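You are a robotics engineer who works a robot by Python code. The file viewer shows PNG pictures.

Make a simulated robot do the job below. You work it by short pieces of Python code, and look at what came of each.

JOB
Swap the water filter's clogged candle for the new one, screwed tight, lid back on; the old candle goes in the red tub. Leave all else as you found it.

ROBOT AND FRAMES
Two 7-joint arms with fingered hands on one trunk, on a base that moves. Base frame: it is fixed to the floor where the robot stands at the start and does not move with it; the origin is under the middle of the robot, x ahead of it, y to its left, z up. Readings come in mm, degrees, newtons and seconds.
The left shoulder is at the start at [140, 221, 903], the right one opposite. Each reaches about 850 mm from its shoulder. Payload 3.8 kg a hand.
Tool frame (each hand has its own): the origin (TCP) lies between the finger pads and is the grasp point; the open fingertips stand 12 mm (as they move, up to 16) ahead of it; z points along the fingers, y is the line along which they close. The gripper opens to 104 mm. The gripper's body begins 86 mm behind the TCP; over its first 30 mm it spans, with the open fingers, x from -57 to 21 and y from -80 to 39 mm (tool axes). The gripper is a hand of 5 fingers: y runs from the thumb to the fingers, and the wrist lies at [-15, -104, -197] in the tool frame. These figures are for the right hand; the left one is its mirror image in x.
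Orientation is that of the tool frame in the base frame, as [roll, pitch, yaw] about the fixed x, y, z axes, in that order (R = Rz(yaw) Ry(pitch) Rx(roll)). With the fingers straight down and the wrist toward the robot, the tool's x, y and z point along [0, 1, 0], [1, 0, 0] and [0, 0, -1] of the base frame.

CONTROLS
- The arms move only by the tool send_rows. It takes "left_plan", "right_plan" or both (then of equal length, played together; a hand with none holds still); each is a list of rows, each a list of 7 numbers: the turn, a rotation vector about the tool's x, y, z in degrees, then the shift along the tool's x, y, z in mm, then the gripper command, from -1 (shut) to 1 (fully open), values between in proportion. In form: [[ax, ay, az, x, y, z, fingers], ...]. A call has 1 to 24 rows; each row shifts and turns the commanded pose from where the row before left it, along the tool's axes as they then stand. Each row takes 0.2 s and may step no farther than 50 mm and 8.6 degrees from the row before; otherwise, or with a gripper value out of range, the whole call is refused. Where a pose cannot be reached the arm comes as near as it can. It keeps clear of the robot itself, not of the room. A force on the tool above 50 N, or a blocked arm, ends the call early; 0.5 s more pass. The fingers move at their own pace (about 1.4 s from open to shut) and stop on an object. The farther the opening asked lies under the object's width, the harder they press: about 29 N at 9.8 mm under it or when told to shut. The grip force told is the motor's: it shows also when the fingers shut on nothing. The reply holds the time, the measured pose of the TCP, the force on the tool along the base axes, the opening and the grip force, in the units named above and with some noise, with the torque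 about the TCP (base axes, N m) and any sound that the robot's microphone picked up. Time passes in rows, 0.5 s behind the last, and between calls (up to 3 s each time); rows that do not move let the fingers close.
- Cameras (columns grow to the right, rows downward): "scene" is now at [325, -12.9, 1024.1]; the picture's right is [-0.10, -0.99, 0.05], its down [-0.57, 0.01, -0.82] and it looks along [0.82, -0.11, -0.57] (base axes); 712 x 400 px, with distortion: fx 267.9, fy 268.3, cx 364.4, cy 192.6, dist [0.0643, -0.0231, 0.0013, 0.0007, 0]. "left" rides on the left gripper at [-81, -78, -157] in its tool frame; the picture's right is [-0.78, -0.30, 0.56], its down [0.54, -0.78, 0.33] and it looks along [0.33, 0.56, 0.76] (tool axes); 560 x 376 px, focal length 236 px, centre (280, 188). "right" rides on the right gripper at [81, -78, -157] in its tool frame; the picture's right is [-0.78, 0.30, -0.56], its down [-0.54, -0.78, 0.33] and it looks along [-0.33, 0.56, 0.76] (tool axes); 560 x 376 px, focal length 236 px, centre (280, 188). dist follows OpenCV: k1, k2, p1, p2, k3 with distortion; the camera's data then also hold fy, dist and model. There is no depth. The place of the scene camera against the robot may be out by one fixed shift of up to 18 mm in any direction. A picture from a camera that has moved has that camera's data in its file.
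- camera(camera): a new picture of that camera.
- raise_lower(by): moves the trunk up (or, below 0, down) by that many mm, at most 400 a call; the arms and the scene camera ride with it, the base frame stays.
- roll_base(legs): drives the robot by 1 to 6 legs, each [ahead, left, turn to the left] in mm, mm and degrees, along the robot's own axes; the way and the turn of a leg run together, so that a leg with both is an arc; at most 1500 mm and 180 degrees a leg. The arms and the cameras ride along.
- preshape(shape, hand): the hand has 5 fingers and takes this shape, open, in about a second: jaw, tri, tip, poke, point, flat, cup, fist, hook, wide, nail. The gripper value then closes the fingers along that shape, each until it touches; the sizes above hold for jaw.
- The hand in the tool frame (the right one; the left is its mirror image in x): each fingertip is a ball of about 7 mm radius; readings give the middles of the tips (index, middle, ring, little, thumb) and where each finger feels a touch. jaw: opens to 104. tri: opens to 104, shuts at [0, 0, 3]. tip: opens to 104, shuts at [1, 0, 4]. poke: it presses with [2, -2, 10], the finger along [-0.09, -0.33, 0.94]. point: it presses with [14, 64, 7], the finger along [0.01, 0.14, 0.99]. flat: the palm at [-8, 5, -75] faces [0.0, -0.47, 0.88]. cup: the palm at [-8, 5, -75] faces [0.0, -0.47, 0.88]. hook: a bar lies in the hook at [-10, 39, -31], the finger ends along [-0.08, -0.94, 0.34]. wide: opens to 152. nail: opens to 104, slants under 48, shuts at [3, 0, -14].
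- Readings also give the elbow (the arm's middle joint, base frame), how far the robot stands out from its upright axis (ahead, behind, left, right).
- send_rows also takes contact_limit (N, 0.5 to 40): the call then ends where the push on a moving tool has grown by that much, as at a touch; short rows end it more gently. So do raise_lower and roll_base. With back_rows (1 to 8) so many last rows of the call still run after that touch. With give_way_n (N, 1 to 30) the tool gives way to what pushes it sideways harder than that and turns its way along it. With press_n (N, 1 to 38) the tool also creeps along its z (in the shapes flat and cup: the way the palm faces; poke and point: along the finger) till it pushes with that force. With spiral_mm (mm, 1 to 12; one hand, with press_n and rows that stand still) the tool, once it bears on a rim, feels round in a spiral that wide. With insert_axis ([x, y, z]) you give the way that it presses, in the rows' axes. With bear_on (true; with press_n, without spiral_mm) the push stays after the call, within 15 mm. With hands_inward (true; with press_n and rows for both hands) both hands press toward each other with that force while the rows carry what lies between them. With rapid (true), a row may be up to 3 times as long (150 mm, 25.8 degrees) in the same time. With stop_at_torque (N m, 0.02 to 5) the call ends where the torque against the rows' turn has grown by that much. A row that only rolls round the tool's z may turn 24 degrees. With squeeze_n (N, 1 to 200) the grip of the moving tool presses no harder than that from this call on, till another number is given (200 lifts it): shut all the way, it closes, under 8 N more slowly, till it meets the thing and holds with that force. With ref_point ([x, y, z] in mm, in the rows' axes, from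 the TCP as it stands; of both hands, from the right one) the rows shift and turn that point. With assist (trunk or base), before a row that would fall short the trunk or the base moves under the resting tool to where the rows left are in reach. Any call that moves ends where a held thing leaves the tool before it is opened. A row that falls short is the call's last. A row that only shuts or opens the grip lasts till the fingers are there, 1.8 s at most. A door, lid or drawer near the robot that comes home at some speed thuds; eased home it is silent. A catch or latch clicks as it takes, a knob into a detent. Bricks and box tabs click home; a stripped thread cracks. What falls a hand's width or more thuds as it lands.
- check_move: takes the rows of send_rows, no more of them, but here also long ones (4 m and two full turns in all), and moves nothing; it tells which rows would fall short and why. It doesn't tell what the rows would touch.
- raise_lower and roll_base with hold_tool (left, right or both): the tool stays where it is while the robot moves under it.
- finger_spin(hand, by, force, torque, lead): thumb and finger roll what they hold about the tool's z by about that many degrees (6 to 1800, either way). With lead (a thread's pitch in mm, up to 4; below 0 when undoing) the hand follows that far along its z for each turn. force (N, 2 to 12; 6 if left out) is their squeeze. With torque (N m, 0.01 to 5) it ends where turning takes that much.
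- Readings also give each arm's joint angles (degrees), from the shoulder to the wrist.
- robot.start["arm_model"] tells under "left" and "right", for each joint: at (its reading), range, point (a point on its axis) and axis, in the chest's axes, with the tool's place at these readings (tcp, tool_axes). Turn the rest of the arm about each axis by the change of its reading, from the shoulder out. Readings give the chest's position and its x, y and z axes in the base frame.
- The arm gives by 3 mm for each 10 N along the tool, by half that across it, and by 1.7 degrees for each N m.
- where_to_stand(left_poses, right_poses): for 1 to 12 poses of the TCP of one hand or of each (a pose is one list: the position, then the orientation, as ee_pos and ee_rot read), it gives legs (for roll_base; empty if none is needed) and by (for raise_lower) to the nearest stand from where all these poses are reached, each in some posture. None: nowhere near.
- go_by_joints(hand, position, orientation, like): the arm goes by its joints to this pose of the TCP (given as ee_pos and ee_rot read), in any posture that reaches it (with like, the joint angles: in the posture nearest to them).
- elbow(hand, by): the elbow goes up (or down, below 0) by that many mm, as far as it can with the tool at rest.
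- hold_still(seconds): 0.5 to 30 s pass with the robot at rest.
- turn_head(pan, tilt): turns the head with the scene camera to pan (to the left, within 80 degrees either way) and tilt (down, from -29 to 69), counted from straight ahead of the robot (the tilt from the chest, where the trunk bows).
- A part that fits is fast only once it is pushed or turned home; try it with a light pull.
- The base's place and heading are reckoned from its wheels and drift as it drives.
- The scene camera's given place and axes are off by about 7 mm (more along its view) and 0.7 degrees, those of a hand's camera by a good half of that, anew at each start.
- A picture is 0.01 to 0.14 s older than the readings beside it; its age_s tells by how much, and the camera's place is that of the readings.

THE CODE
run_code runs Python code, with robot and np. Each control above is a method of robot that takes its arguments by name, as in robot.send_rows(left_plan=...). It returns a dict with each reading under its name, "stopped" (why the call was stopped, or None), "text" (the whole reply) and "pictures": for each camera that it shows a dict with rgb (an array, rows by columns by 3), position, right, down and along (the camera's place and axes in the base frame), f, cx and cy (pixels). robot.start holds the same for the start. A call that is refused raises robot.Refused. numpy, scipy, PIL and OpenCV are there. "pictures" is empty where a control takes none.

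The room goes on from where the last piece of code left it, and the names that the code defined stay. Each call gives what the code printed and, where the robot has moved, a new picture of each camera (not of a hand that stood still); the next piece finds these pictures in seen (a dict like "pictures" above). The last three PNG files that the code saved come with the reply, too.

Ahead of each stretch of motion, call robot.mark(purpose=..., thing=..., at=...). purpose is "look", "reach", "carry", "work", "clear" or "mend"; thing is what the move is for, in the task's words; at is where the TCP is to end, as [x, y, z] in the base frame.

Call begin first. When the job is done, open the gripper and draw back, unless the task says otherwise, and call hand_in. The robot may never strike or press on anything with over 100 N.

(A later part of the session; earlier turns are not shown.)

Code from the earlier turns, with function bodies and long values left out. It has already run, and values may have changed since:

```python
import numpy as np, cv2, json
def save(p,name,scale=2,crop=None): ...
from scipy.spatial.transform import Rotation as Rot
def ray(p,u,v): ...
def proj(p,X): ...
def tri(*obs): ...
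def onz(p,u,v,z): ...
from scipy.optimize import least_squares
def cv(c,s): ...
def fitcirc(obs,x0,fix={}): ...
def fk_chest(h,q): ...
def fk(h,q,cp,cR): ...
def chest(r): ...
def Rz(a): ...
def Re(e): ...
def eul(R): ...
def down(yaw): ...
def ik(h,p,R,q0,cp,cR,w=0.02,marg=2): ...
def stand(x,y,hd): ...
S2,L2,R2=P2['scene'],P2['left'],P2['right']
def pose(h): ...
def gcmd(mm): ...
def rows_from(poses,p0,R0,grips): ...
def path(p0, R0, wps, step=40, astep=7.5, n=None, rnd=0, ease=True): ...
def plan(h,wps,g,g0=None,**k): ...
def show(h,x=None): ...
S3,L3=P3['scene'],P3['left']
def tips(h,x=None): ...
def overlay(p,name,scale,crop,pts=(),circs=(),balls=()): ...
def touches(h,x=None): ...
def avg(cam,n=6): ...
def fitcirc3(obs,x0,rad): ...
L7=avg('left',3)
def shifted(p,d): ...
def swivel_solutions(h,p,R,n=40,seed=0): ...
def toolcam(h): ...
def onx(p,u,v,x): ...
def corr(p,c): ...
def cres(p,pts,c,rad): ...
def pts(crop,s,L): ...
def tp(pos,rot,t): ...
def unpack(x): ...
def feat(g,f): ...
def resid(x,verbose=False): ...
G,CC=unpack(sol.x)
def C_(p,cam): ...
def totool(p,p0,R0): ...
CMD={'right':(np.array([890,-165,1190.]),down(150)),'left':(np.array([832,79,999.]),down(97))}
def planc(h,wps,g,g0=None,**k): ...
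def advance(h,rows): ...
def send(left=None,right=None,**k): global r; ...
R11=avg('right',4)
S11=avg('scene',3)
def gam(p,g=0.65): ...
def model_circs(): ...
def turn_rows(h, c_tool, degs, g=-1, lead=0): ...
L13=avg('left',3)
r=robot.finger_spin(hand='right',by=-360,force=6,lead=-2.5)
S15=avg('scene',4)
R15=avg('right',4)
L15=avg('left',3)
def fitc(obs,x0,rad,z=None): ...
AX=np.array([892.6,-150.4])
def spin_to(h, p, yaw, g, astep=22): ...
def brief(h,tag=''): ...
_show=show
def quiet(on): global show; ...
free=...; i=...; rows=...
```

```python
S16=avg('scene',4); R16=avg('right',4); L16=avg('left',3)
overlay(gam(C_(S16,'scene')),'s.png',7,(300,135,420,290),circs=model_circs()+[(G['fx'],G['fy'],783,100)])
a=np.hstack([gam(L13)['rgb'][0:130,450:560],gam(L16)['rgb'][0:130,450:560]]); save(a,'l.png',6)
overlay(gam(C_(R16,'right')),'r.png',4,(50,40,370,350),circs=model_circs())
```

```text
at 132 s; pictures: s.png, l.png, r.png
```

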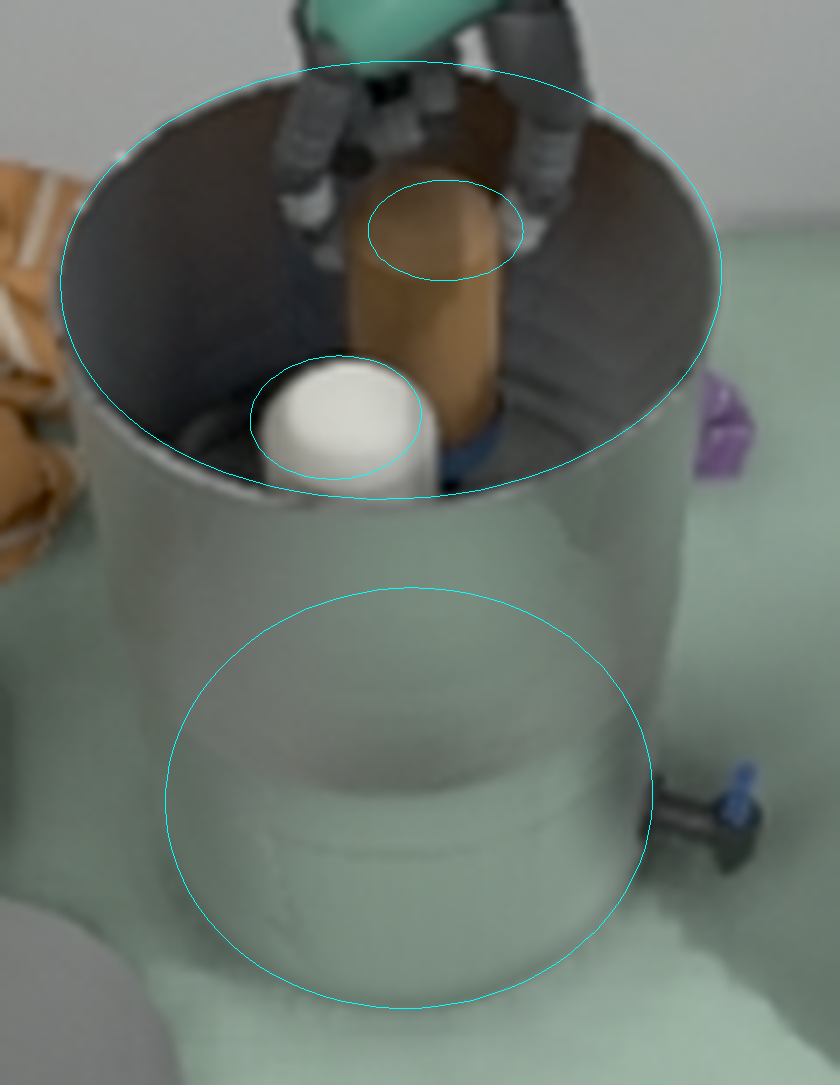

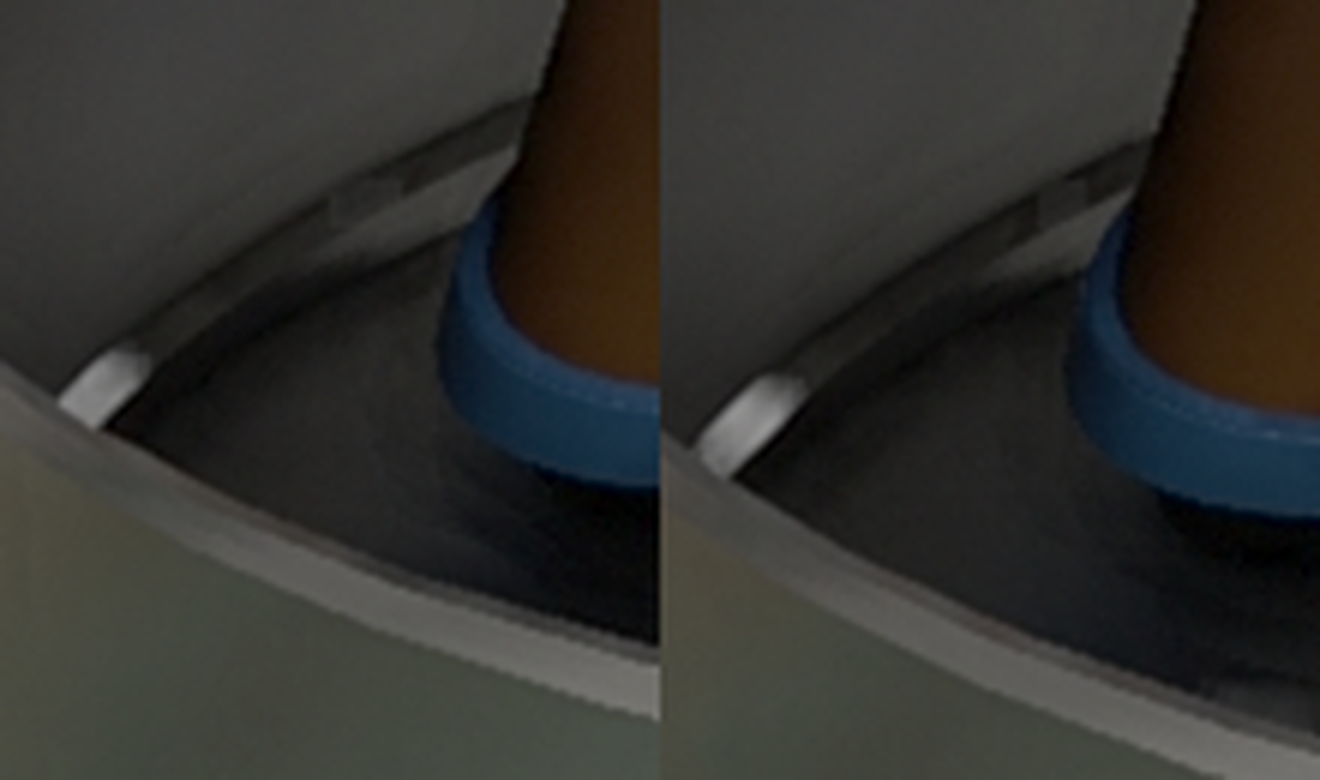

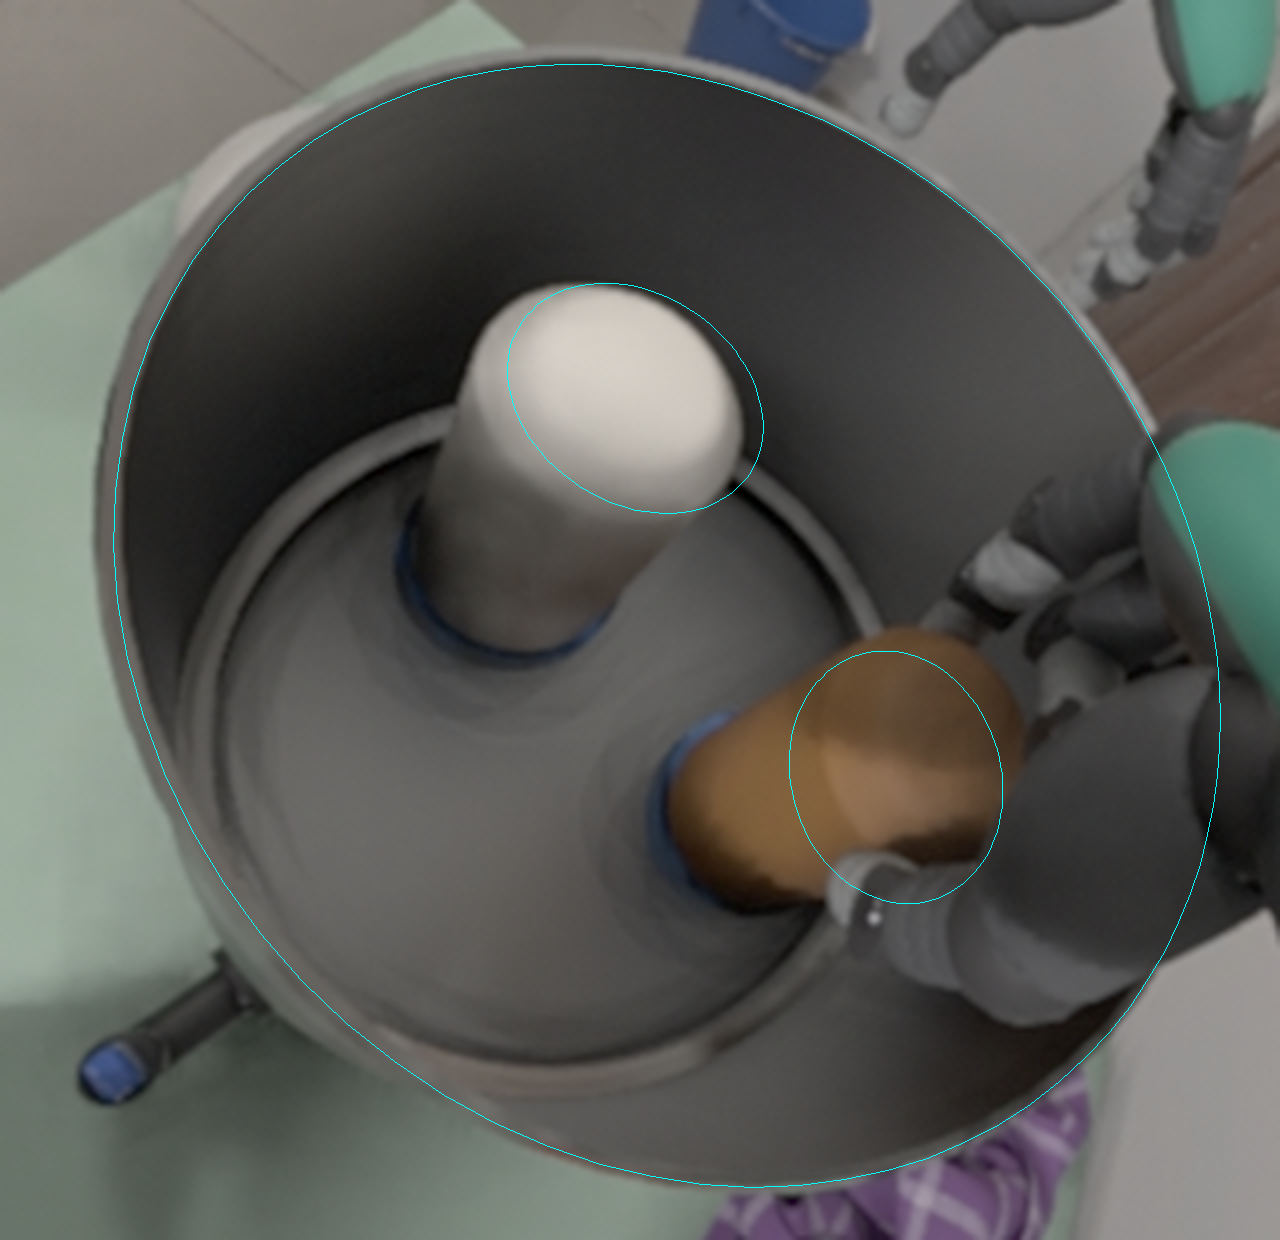

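```python
AX=np.array([893.2,-150.4])
quiet(True)
free=False
for i in range(5):
    z=1038.5+0.4*(i+1)
    rows=[[0,0,0,0,0,0,gcmd(60)]]+spin_to('right',np.array([*AX,z]),124,gcmd(60))+[[0,0,0,0,0,0,-1]]+[[0,0,-d,0,0,-0.4*d/66,-1] for d in (12,20,20,14)]
    send(right=rows); brief('right','turn')
    if r['stopped']: break
    send(right=[[0,0,0,0,0,-2,-1]]*3,contact_limit=4); brief('right','pull')
    if not r['stopped']: free=True; break
quiet(False); print(i,free); show('right')
```

```text
turn t 136.7 [893.3, -147.4, 1042.3] -170 F [1.4, 2.3, 0.1] T [0.08, 0.0, -0.02] gap 43.1  
pull t 137.8 [894.7, -150.5, 1042.1] -170 F [1.3, 0.1, -0.1] T [0.07, 0.01, -0.05] gap 43.0 stopped in row 3 (right hand): the force on the tool changed 
turn t 142.4 [892.1, -147.3, 1040.1] -170 F [-1.9, -0.9, 0.3] T [0.04, 0.06, -0.07] gap 42.9  
pull t 143.6 [893.3, -148.2, 1038.8] -170 F [-0.9, -1.0, -1.2] T [0.02, 0.0, -0.03] gap 42.3 stopped in row 3 (right hand): the force on the tool changed 
turn t 148.1 [892.3, -150.3, 1041.3] -170 F [3.1, -0.3, 0.8] T [-0.01, 0.0, -0.01] gap 44.8  
pull t 149.2 [892.2, -150.6, 1041.8] -170 F [1.5, -1.3, 0.2] T [0.04, 0.03, 0.03] gap 44.4 stopped in row 3 (right hand): the force on the tool changed 
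turn t 153.4 [892.5, -150.5, 1040.9] -170 F [2.5, 1.2, 1.2] T [-0.03, -0.02, -0.04] gap 44.1  
pull t 154.7 [894.3, -151.1, 1042.3] -170 F [0.9, 0.8, -3.4] T [0.0, 0.02, -0.04] gap 43.3 stopped in row 3 (right hand): the force on the tool changed 
turn t 159.2 [891.3, -149.3, 1042.8] -170 F [-1.3, -0.5, 0.0] T [0.05, 0.0, -0.03] gap 43.5  
pull t 160.4 [892.8, -149.2, 1042.2] -170 F [0.1, 0.4, -0.5] T [0.05, 0.03, -0.05] gap 43.4 stopped in row 3 (right hand): the force on the tool changed 
4 False
t 160.4 stopped: stopped in row 3 (right hand): the force on the tool changed by as much as was asked; the commanded pose now lies on the row's line, as far along as the tool got
  right ee_pos [892.8, -149.2, 1042.2]
  right ee_rot [-179.9, 0.1, -169.8]
  right contact_force [0.1, 0.4, -0.5]
  right wrist_torque [0.05, 0.03, -0.05]
  right finger_gap 43.4
  right gripper_force 14.1
  right fingertips [[1.1, 27.9, 3.6], [-8.8, -1.7, -59.0], [-25.1, -5.3, -65.3], [-36.9, -6.1, -69.7], [-1.1, -30.0, 2.3]]
  right joint angles [72.2, 9.7, -64.2, 40.8, 96.1, -76.3, -71.0]
  right elbow [635.8, -411.3, 1251.6]
  * right_touch [[0.6, 24.3, 4.5], None, None, None, [-0.7, -26.9, 3.3]]
  * right joints allow a turn about the tool's z of [170.0, -10.0]
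  * stopped in row 3 (right hand) the force on the tool changed by as much as was asked; the commanded pose now lies on the row's line, as far along as the tool got
at 160 s; pictures: scene
```

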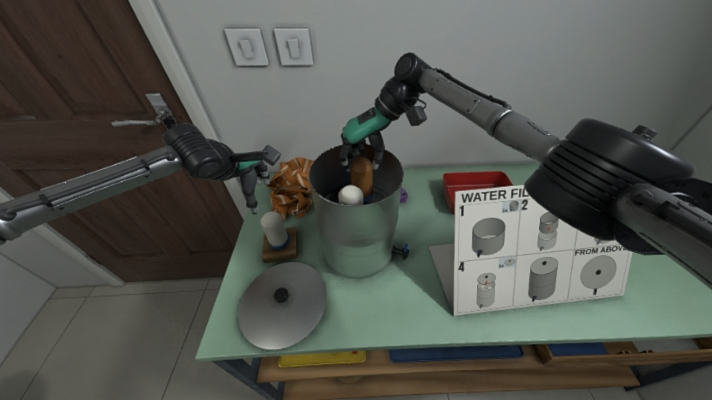

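```python
S17=avg('scene',6); R17=avg('right',4); L17=avg('left',4)
a=np.hstack([gam(x)['rgb'][145:215,330:385] for x in (S11,S15,S16,S17)]); save(a,'s.png',7)
a=np.hstack([gam(x,0.5)['rgb'][0:130,470:560] for x in (L13,L15,L16,L17)]); save(a,'l.png',4)
overlay(gam(C_(R17,'right')),'r.png',4,(50,40,370,350),circs=model_circs())
```

```text
at 160 s; pictures: s.png, l.png, r.png
```

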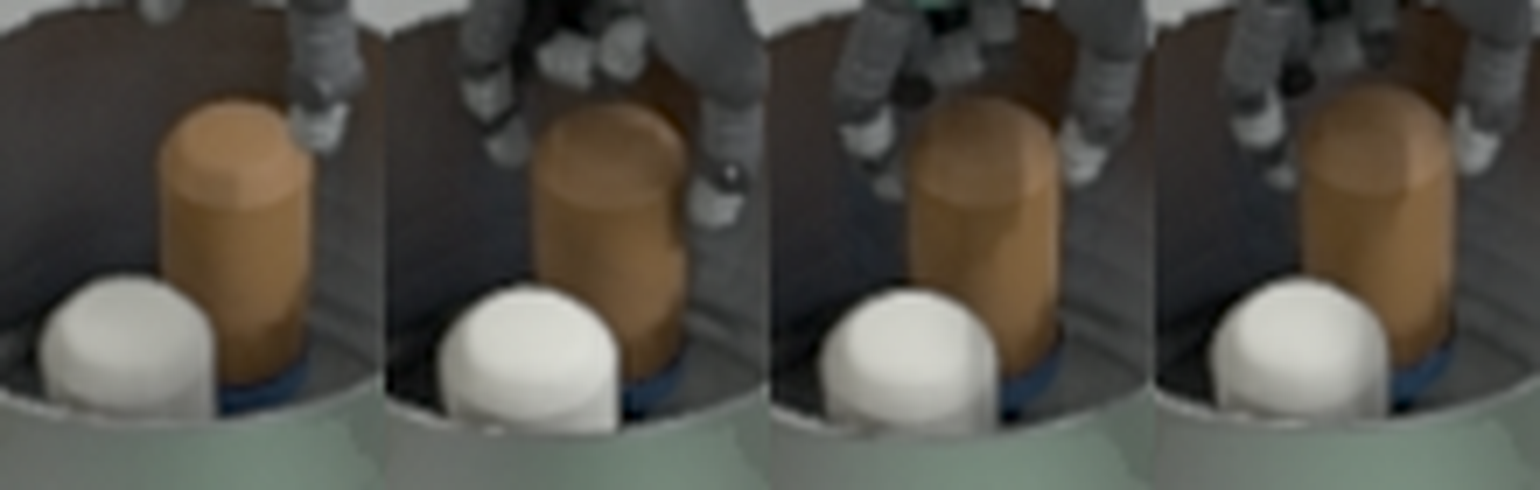

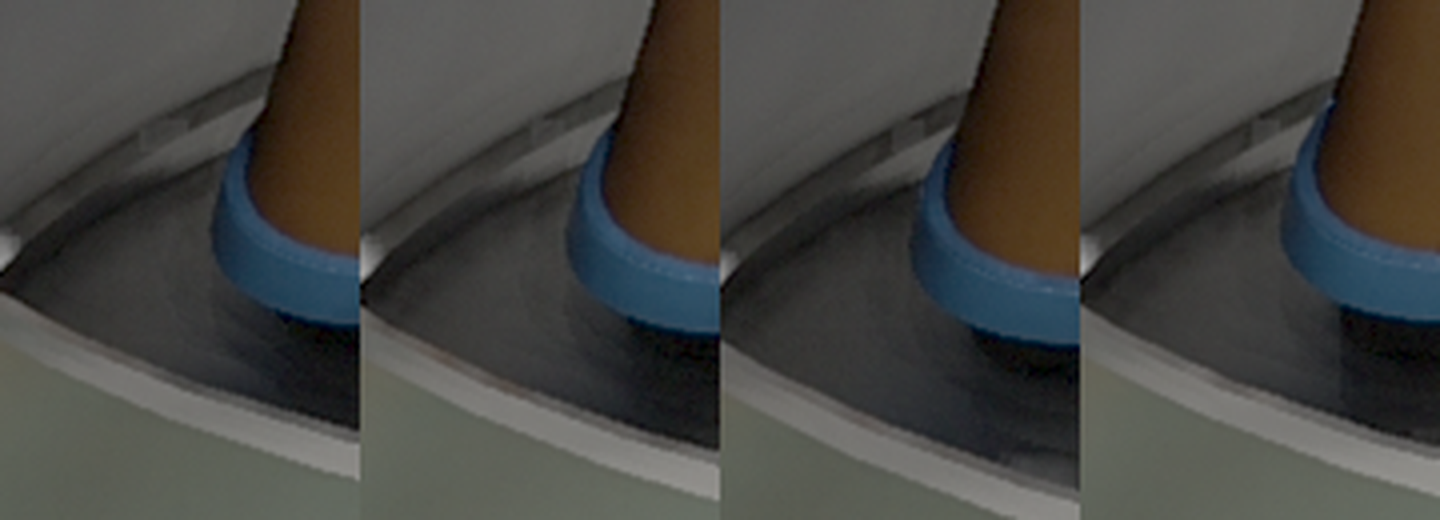

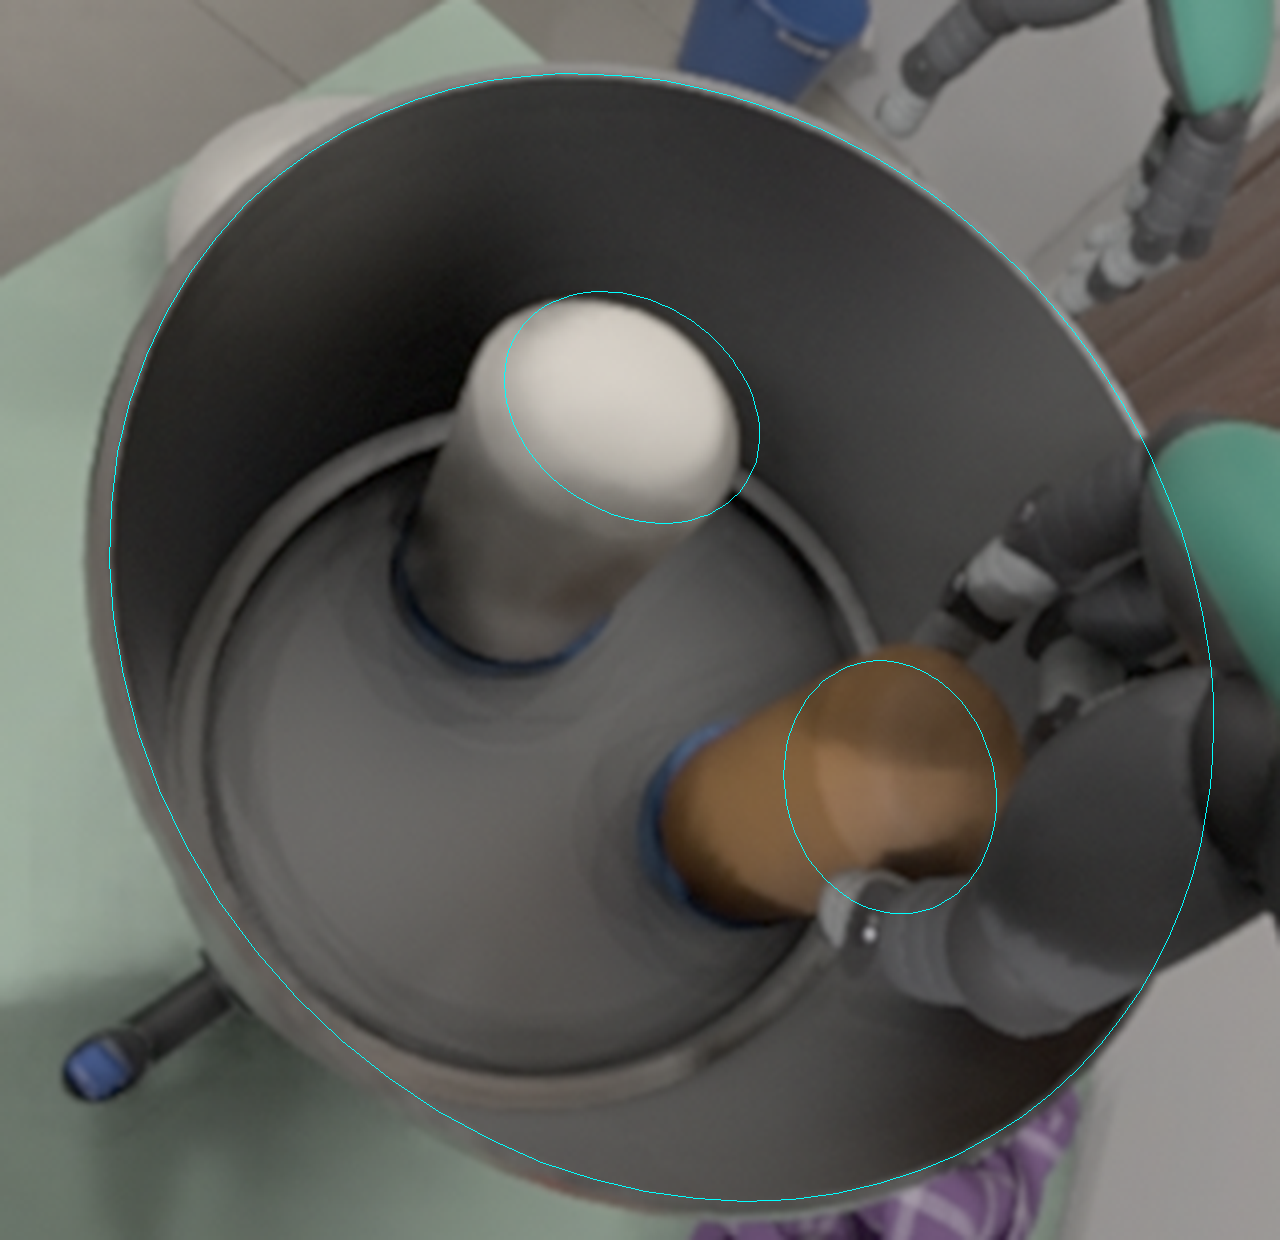

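```python
AX=np.array([893.2,-150.6])
quiet(True)
free=False
for i in range(6):
    z=1040+0.33*(i+1)
    rows=[[0,0,0,0,0,0,gcmd(60)]]+spin_to('right',np.array([*AX,z]),121,gcmd(60))+[[0,0,0,0,0,0,-1]]+[[0,0,-d,0,0,-0.35*d/70,-1] for d in (14,21,21,14)]
    send(right=rows); brief('right','turn')
    if r['stopped']: break
    send(right=[[0,0,0,0,0,-2,-1]]*3,contact_limit=4); brief('right','pull')
    if not r['stopped']: free=True; break
quiet(False); print(i,free); show('right')
S18=avg('scene',6); L18=avg('left',4)
a=np.hstack([gam(x)['rgb'][145:215,330:385] for x in (S11,S15,S17,S18)]); save(a,'s.png',7)
a=np.hstack([gam(x,0.5)['rgb'][0:130,470:560] for x in (L13,L15,L17,L18)]); save(a,'l.png',4)
```

```text
turn t 165.1 [892.4, -150.8, 1039.4] -169 F [-0.1, -0.3, -0.2] T [0.04, 0.0, 0.01] gap 43.3  
pull t 165.9 [892.8, -151.3, 1044.8] -169 F [0.3, 0.2, -2.5] T [0.01, 0.01, -0.01] gap 43.4  
0 True
t 165.9 stopped: None
  right ee_pos [892.8, -151.3, 1044.8]
  right ee_rot [179.8, 0.0, -168.7]
  right contact_force [0.3, 0.2, -2.5]
  right wrist_torque [0.01, 0.01, -0.01]
  right finger_gap 43.4
  right gripper_force 14.2
  right fingertips [[1.0, 29.2, 3.9], [-9.4, -1.7, -58.4], [-24.3, -4.3, -65.6], [-36.6, -5.8, -71.4], [0.0, -30.7, 2.1]]
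  right joint angles [71.9, 8.9, -61.2, 39.4, 94.0, -78.4, -72.4]
  right elbow [637.5, -403.3, 1252.1]
  * right_touch [[1.3, 24.4, 4.4], None, None, None, [-1.1, -24.6, 3.0]]
  * right joints allow a turn about the tool's z of [170.0, -10.0]
at 166 s; pictures: scene, right, s.png, l.png
```

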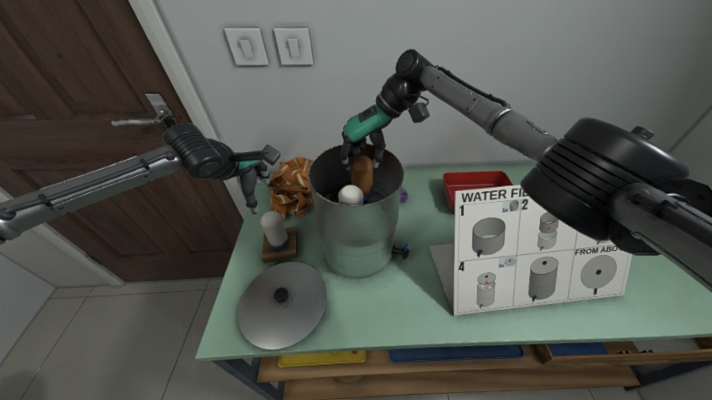

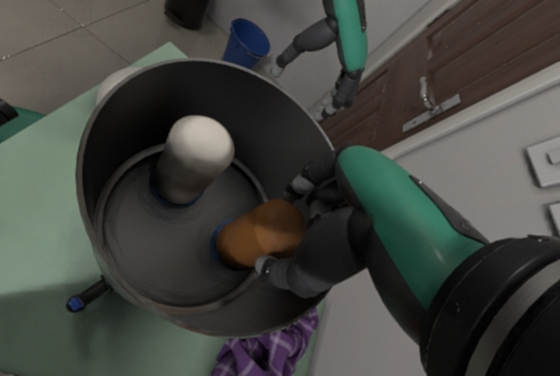

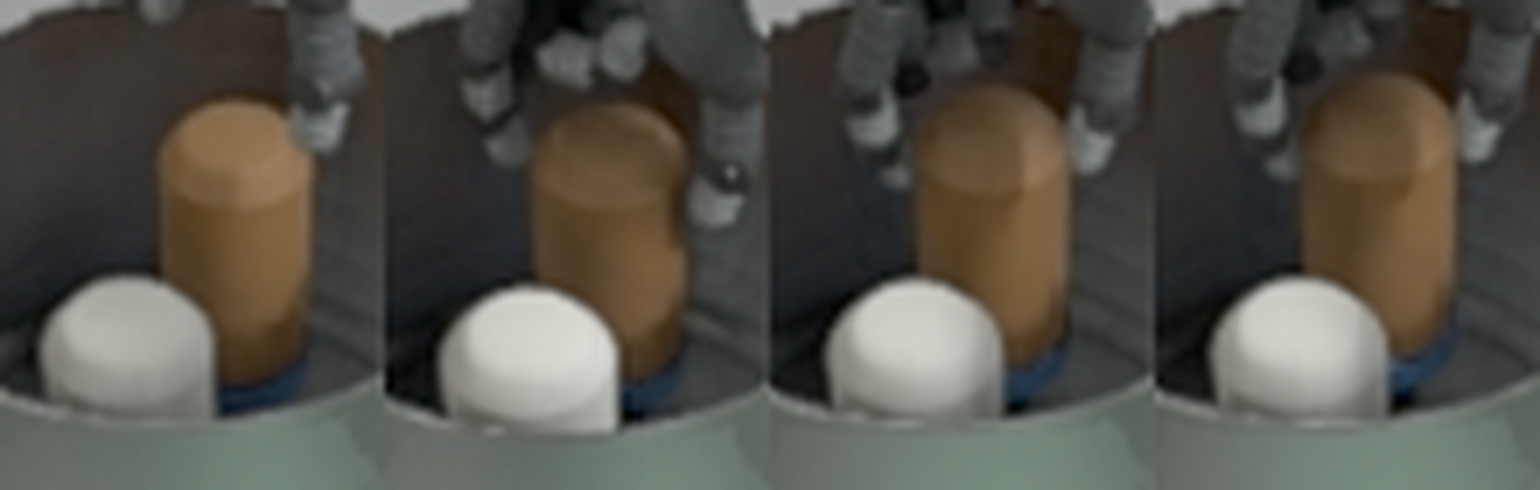

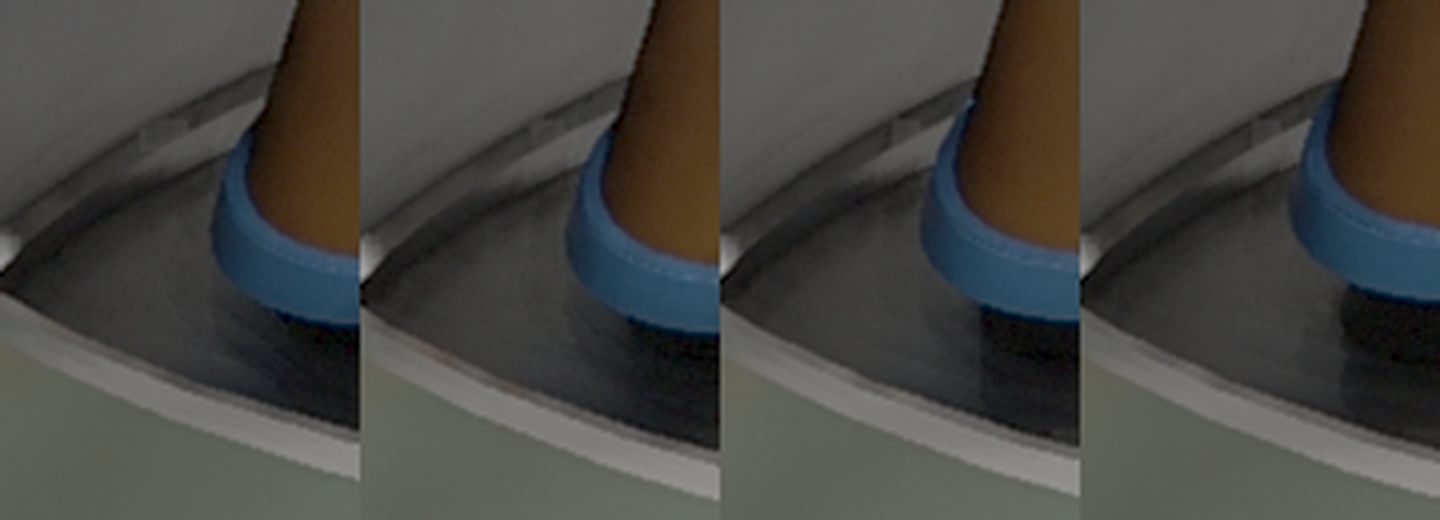

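```python
S2c,R2c,L2c=C_(S2,'scene'),C_(R2,'right'),C_(L2,'left')
r_=cv((0,60),5)
ctl=tri((S2c,455,191.5),(R2c,*r_(565,792))); print('card tl',ctl)
ctr=onz(S2c,648.5,174,ctl[0][2]); print('card tr',ctr)
print('tub far corners',tri((S2c,443.3,174.5),(R2c,*r_(995,568))),tri((S2c,502.5,172),(R2c,*r_(1237,722))))
L3c=C_(L3,'left')
print('tub left corners', tri((L3c,455,92),(R2c,*r_(992,568))),tri((L3c,508,138),(R2c,*r_(880,738))))
for a in [(995,560),(1245,720),(1160,900),(872,738)]: print(onz(R2c,*r_(*a),848))
for a in [(985,608),(1192,738)]: print('floor',onz(R2c,*r_(*a),788))
print('table',[onz(S2c,*a,783) for a in [(196,358.5),(711,335),(261,173)]])
print('block',tri((C_(L7,'left'),*pts((110,30),6,[(988,648)])[0]),(S2c,*pts((240,130),6,[(343,768)])[0])))
save(gam(S2),'s.png',6,(420,160,560,250))
```

```text
card tl (array([ 819.9, -349.4, 1047.2]), [0.1, 0.1])
card tr [ 897.7 -761.3 1047.2]
tub far corners (array([1110.4, -409.4,  839.2]), [0.7, 0.7]) (array([1126.3, -602.7,  845.7]), [1.0, 1.0])
tub left corners (array([1109.2, -408.4,  839.1]), [0.5, 0.5]) (array([ 978.6, -423. ,  828.5]), [1.7, 1.7])
[1110.  -406.9  848. ]
[1129.5 -607.2  848. ]
[ 987.2 -621.2  848. ]
[ 967.6 -419.8  848. ]
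floor [1107.3 -421.3  788. ]
floor [1123.4 -594.8  788. ]
table [array([554.8, 179.2, 783. ]), array([ 673.1, -935.2,  783. ]), array([1144.1,  243.5,  783. ])]
block (array([800.4,  23.8, 783. ]), [1.5, 1.5])
at 166 s; pictures: s.png
```

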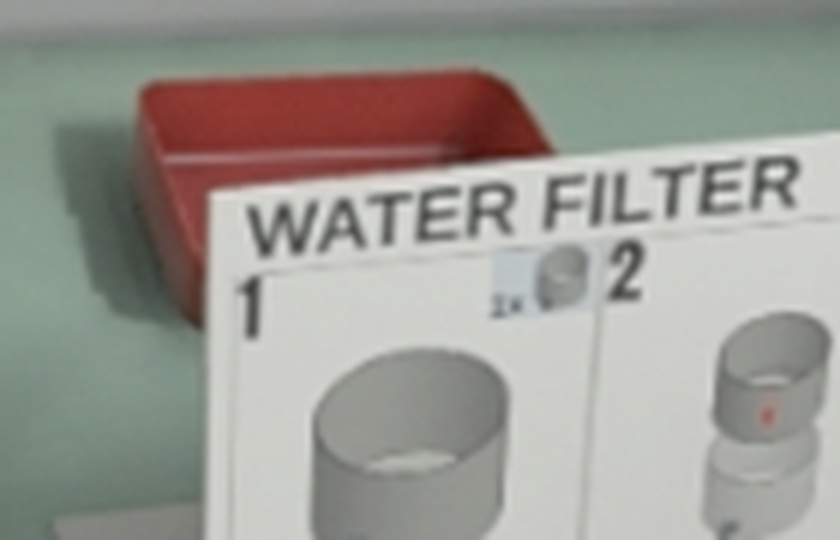

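```python
NX,NY=G['nx'],G['ny']
p0,R0=CMD['right']; print(p0,eul(R0))
rr=planc('right',[([p0[0],p0[1],1070],R0),([p0[0],p0[1],1205],down(150))],-1,step=20,astep=7,rnd=0.3)
nl=np.array([NX,NY,0])-2.5*down(85)[:,0]
ll=planc('left',[([nl[0],nl[1],945],down(85))],gcmd(78),n=len(rr))
print(len(rr),robot.check_move(left_plan=ll,right_plan=rr)['text'])
robot.mark(purpose="carry",thing="clogged candle",at=[float(p0[0]),float(p0[1]),1205])
send(left=ll,right=rr);
```

```text
[ 893.2 -150.6 1046.7] [ 180.    0. -169.]
10 every row is in reach
left fingertips at the last pose, as now bent (base frame): [[880.0, 67.0, 942.0], [882.0, 83.0, 942.0], [883.0, 100.0, 945.0], [886.0, 115.0, 959.0], [790.0, 80.0, 942.0]]
right fingertips at the last pose, as now bent (base frame): [[906.0, -126.0, 1201.0], [899.0, -158.0, 1264.0], [912.0, -168.0, 1271.0], [922.0, -176.0, 1276.0], [878.0, -178.0, 1202.0]]
t 169.1 stopped: None
  left ee_pos [837.4, 75.4, 946.6]
  left ee_rot [-179.9, 0.3, 84.9]
  left contact_force [0.1, 0.8, -0.4]
  left wrist_torque [0.03, 0.0, 0.03]
  left finger_gap 80.6
  left gripper_force 0.1
  left fingertips [[-5.9, 45.3, 3.7], [10.7, 46.2, 4.4], [28.2, 46.3, 0.3], [43.1, 46.4, -13.6], [-0.6, -46.9, 2.8]]
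  left joint angles [55.7, 51.5, -74.5, 91.3, 46.4, -46.6, 38.0]
  left elbow [448.9, 247.9, 1219.5]
  * right_touch [[1.1, 24.8, 4.8], None, None, None, [0.6, -24.9, 3.1]]
  * left joints allow a turn about the tool's z of [100.0, -130.0]
  * right joints allow a turn about the tool's z of [130.0, -50.0]
t 169.1 stopped: None
  right ee_pos [892.6, -152.4, 1204.6]
  right ee_rot [-180.0, -0.1, 150.3]
  right contact_force [-0.3, -0.3, -2.4]
  right wrist_torque [0.0, -0.01, -0.04]
  right finger_gap 43.5
  right gripper_force 13.9
  right fingertips [[1.0, 29.2, 3.9], [-9.4, -1.7, -58.4], [-24.3, -4.3, -65.6], [-36.6, -5.8, -71.4], [1.5, -28.8, 2.9]]
  right joint angles [81.5, 23.7, -63.6, 74.0, 80.1, -72.5, -7.7]
  right elbow [640.7, -480.8, 1300.4]
  * right_touch [[1.1, 24.8, 4.8], None, None, None, [0.6, -24.9, 3.1]]
  * left joints allow a turn about the tool's z of [100.0, -130.0]
  * right joints allow a turn about the tool's z of [130.0, -50.0]
at 169 s; pictures: scene, right, left
```

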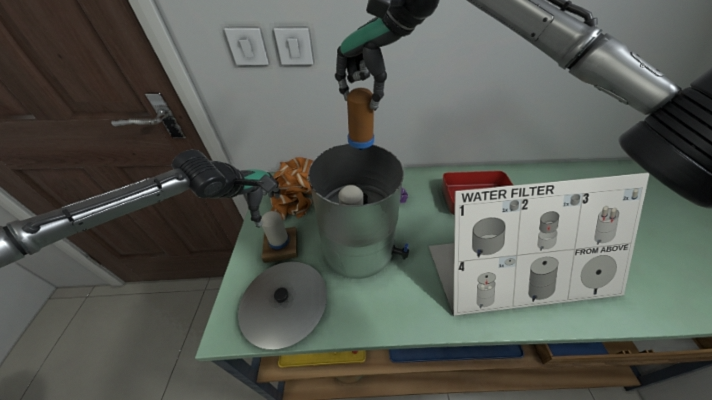

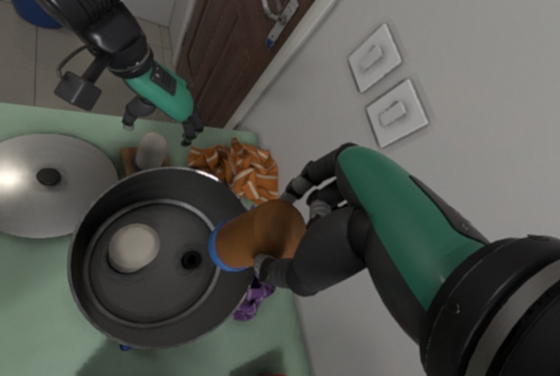

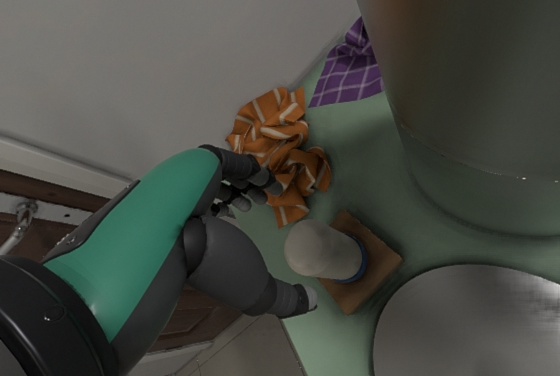

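```python
S19=avg('scene',8); R19=avg('right',8); L19=avg('left',4); r19=r
overlay(gam(C_(S19,'scene'),0.55),'s.png',9,(305,70,415,215))
overlay(gam(C_(R19,'right'),0.5),'r.png',8,(100,205,260,305),circs=[(893,-151,940,10)])
overlay(gam(C_(L19,'left')),'l.png',8,(270,200,410,325),circs=[(NX,NY,G['nz'],25.6)])
```

```text
at 169 s; pictures: s.png, r.png, l.png
```

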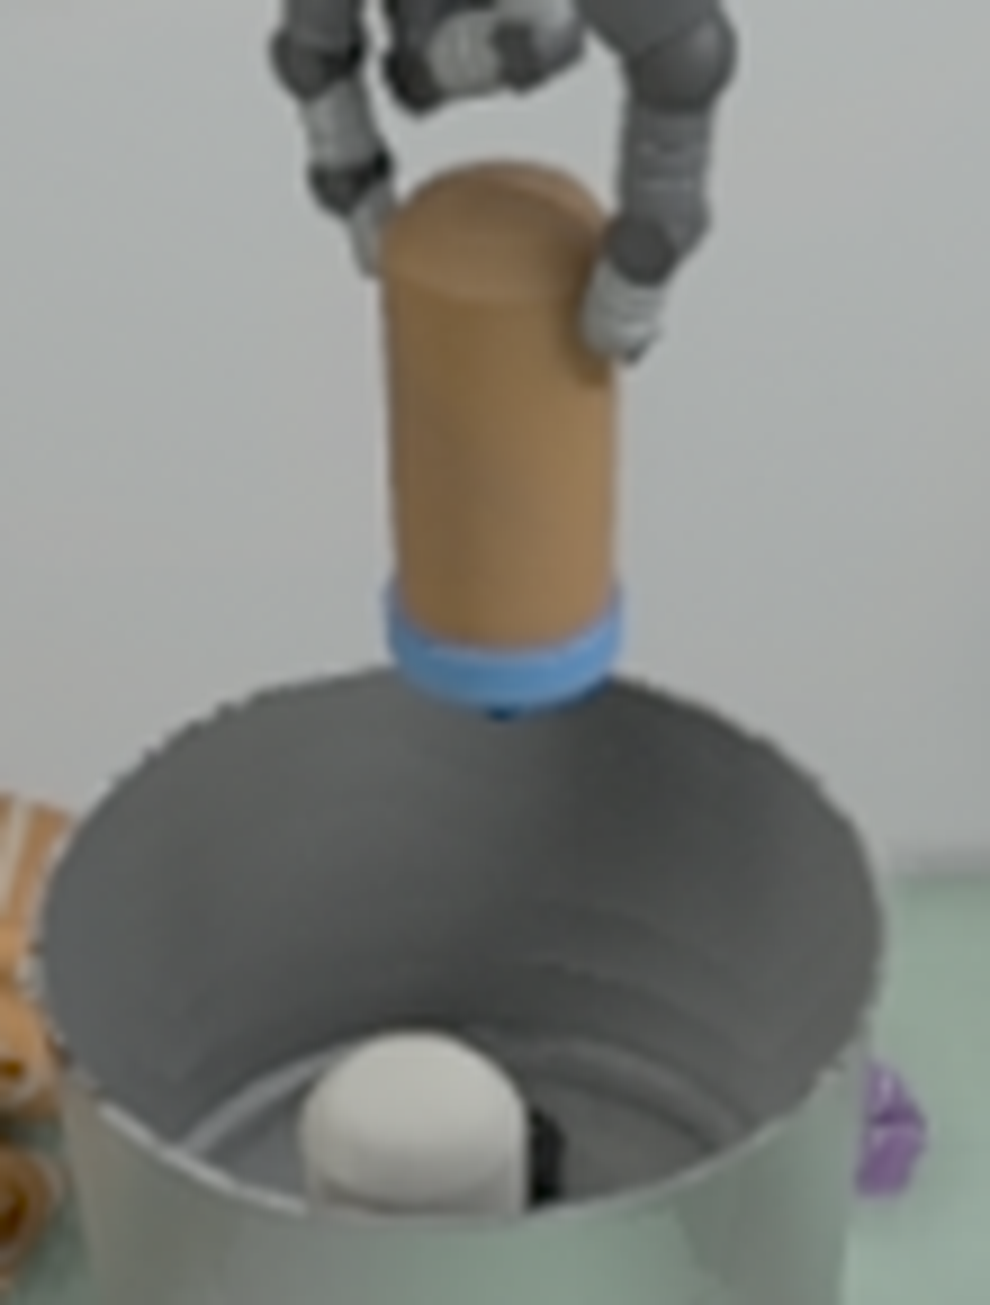

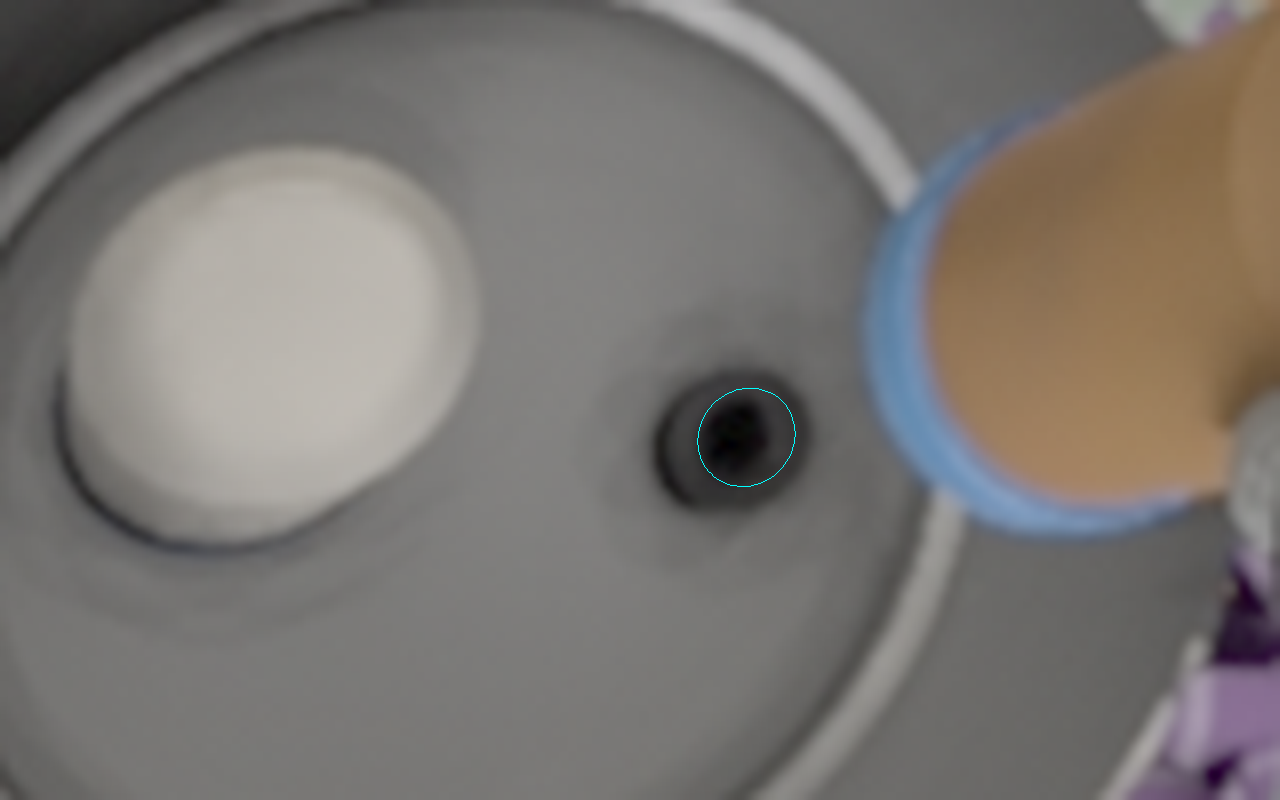

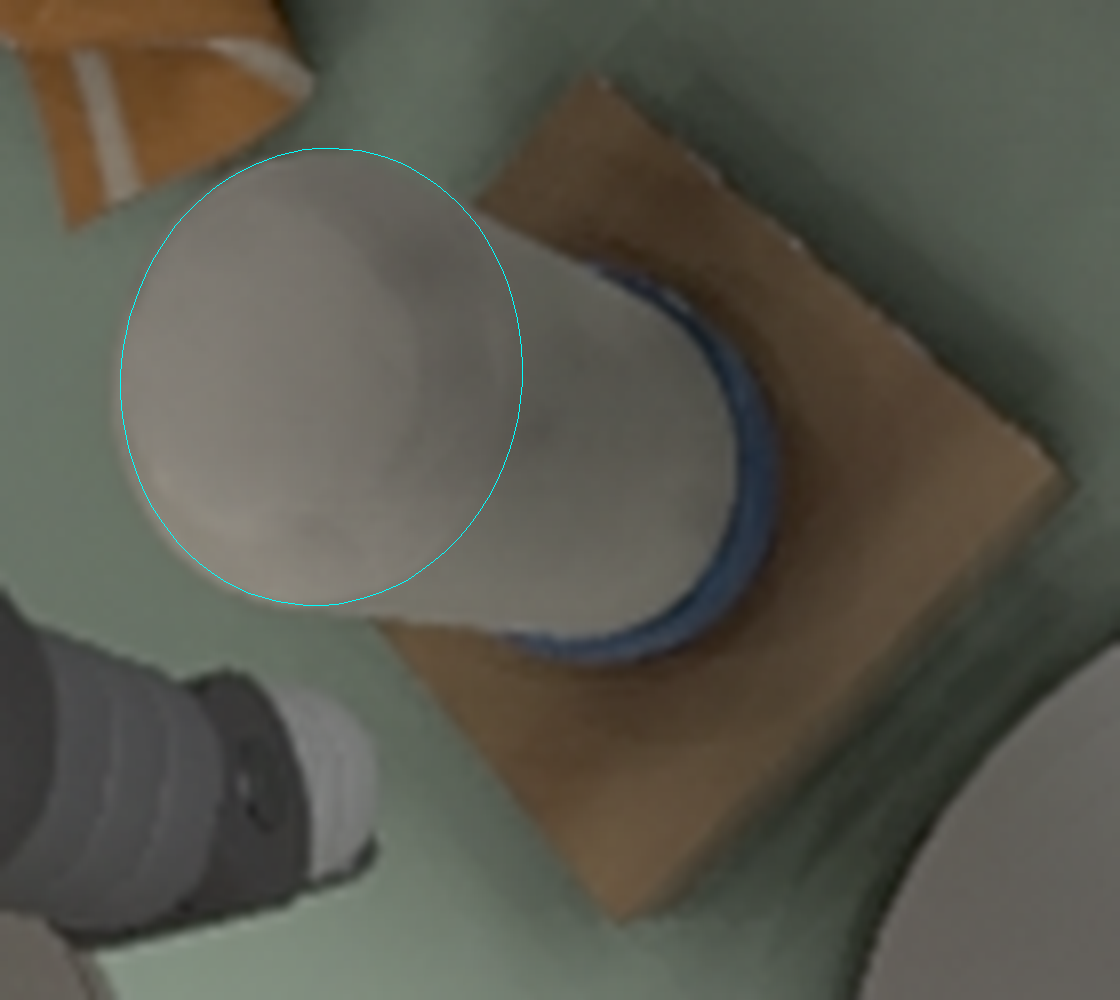

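```python
Sc=C_(S19,'scene'); s_=cv((305,70),9)
for nm,a,rad in [('shoulder',(500,302),25.6),('base top',(503,650),28),('base bottom',(503,708),28),('stem',(503,720),6)]:
    print(nm,onx(Sc,*s_(*a),892.6-rad))
print('socket',[onz(C_(R19,'right'),*pts((100,205),8,[(740,438)])[0],z) for z in (940,945,950)])
print('white',fitc([('right',R19,pts((100,205),8,[(70,350),(130,215),(295,145),(430,200),(482,320),(420,440)])),('scene',S19,pts((305,70),9,[(300,1130),(340,1185),(415,1205),(490,1183),(528,1125)]))],[804,-133,1042],25.6))
cp,cR=chest(r)
def seg_dist(a,b,c,d,n=40):
    A=a+np.outer(np.linspace(0,1,n),b-a); u=d-c; t=np.clip((A-c)@u/(u@u),0,1)
    return np.linalg.norm(A-(c+np.outer(t,u)),axis=1).min()
CT0,CT1=np.array([820,-349,1047.]),np.array([898,-761,1047.])
def tiltR(yaw,side,fwd=0):
    # side>0: the wrist leans to the left (+y), fwd>0: fingers point forward
    return Rz(7)@Rot.from_euler('x',-side,degrees=True).as_matrix()@Rot.from_euler('y',-fwd,degrees=True).as_matrix()@down(yaw-7)
for stem,side,yaw,fwd in [((1020,-550),20,97,0),((1020,-550),25,97,0),((1020,-550),30,97,0),((1022,-545),25,90,0),((1025,-545),25,85,0),((1025,-545),20,80,0),((1030,-545),20,90,4)]:
    R=tiltR(yaw,side,fwd); p=np.array([*stem,789.])-R[:,2]*112
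    q,ep,er=ik('right',p,R,[70,23,-100,40,60,-50,50],cp,cR,w=0.005); J=fk('right',q,cp,cR)[2]
    print(stem,side,yaw,p.round(),q.round(),round(ep,1),round(er,1),'el',J[3].round(),'wr',J[5].round(),'card',seg_dist(J[3],J[5],CT0,CT1).round(),'cam',(p+R@[81,-78,-157]).round())
```

```text
shoulder [ 867.  -152.1 1209.3]
base top [ 864.6 -151.9 1128.4]
base bottom [ 864.6 -151.7 1112.6]
stem [ 886.6 -149.8 1093. ]
socket [array([ 891.5, -151. ,  940. ]), array([ 890.2, -151.4,  945. ]), array([ 888.9, -151.7,  950. ])]
white (array([ 801.3, -135.1, 1041.1]), 0.26)
(1020, -550) 20 97 [1015. -512.  894.] [  71.   31. -103.   38.   57.  -32.   30.] 0.0 0.0 el [ 615. -514. 1235.] wr [ 905. -472. 1085.] card 61.0 cam [ 922. -393. 1014.]
(1020, -550) 25 97 [1014. -503.  891.] [  71.   28. -107.   38.   50.  -35.   37.] 0.0 0.0 el [ 618. -502. 1233.] wr [ 902. -446. 1076.] card 55.0 cam [ 920. -374.  999.]
(1020, -550) 30 97 [1013. -494.  886.] [  71.   25. -110.   37.   44.  -38.   42.] 0.0 0.0 el [ 621. -486. 1229.] wr [ 899. -422. 1064.] card 47.0 cam [ 918. -356.  981.]
(1022, -545) 25 90 [1016. -498.  891.] [  71.   26. -108.   37.   44.  -38.   49.] 0.0 0.0 el [ 620. -491. 1230.] wr [ 902. -430. 1070.] card 52.0 cam [ 931. -360.  995.]
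(1025, -545) 25 85 [1019. -498.  891.] [  70.   23. -108.   34.   43.  -40.   55.] 0.0 0.0 el [ 622. -479. 1226.] wr [ 904. -422. 1066.] card 50.0 cam [ 942. -354.  992.]
(1025, -545) 20 80 [1020. -507.  894.] [  70.   25. -106.   34.   45.  -39.   57.] 0.0 0.0 el [ 621. -489. 1229.] wr [ 907. -438. 1074.] card 56.0 cam [ 952. -366. 1007.]
(1030, -545) 20 90 [1018. -508.  894.] [  70.   32. -105.   43.   41.  -33.   52.] 0.0 0.0 el [ 612. -522. 1234.] wr [ 892. -460. 1073.] card 47.0 cam [ 923. -382. 1006.]
at 169 s; pictures: none, as the robot has not moved
```

```python
RT=tiltR(97,22,0); STEM=np.array([1025,-577,789.]); PT=STEM-RT[:,2]*112
rr=planc('right',[([950,-300,1195],down(124)),([1012,-510,1060],tiltR(100,14)),(PT+[0,0,45],RT)],-1,step=42,astep=7,rnd=1.0)
nl=np.array([NX-0.3,NY+0.7,0])-2.5*down(85)[:,0]
ll=planc('left',[([nl[0],nl[1],889],down(85))],gcmd(76),n=len(rr))
print(PT,len(rr),robot.check_move(left_plan=ll,right_plan=rr+[[0,0,0,*(RT.T@[0,0,-48]),-1]])['text'] if False else robot.check_move(right_plan=rr+[[0,0,0,*map(float,RT.T@[0,0,-48]),-1]])['text'])
p,R=CMD['right']
for a in rr:
    p=p+R@np.array(a[3:6]); R=R@Rot.from_rotvec(np.radians(a[:3])).as_matrix(); s=p+R[:,2]*112
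    print(p.round(),'stem',s.round(),'d filter',np.hypot(s[0]-849,s[1]+142).round(),'cam',(p+R@[81,-78,-157]).round())
```

```text
[1019.9 -535.4  892.8] 15 every row is in reach
right fingertips at the last pose, as now bent (base frame): [[1050.0, -532.0, 884.0], [1017.0, -522.0, 947.0], [1017.0, -534.0, 959.0], [1016.0, -544.0, 968.0], [991.0, -539.0, 885.0]]
[ 899. -165. 1204.] stem [ 899. -165. 1092.] d filter 55.0 cam [ 789. -187. 1361.]
[ 913. -202. 1202.] stem [ 913. -202. 1090.] d filter 87.0 cam [ 801. -212. 1359.]
[ 927. -239. 1199.] stem [ 927. -239. 1087.] d filter 124.0 cam [ 814. -236. 1356.]
[ 940. -275. 1196.] stem [ 940. -275. 1084.] d filter 161.0 cam [ 829. -260. 1353.]
[ 952. -310. 1185.] stem [ 953. -311. 1073.] d filter 198.0 cam [ 842. -282. 1342.]
[ 963. -343. 1168.] stem [ 964. -348. 1056.] d filter 236.0 cam [ 853. -302. 1321.]
[ 972. -375. 1147.] stem [ 975. -384. 1035.] d filter 273.0 cam [ 863. -322. 1298.]
[ 982. -407. 1126.] stem [ 985. -420. 1015.] d filter 310.0 cam [ 875. -342. 1274.]
[ 991. -439. 1106.] stem [ 994. -457.  995.] d filter 347.0 cam [ 887. -362. 1249.]
[1000. -471. 1085.] stem [1004. -493.  975.] d filter 383.0 cam [ 900. -383. 1224.]
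[1009. -498. 1061.] stem [1012. -524.  952.] d filter 415.0 cam [ 912. -399. 1196.]
[1014. -515. 1029.] stem [1018. -546.  922.] d filter 438.0 cam [ 919. -408. 1159.]
[1016. -524.  992.] stem [1021. -559.  885.] d filter 451.0 cam [ 922. -410. 1115.]
[1019. -532.  953.] stem [1024. -572.  849.] d filter 464.0 cam [ 925. -411. 1071.]
[1020. -535.  938.] stem [1025. -577.  834.] d filter 469.0 cam [ 926. -412. 1053.]
at 169 s; pictures: scene
```

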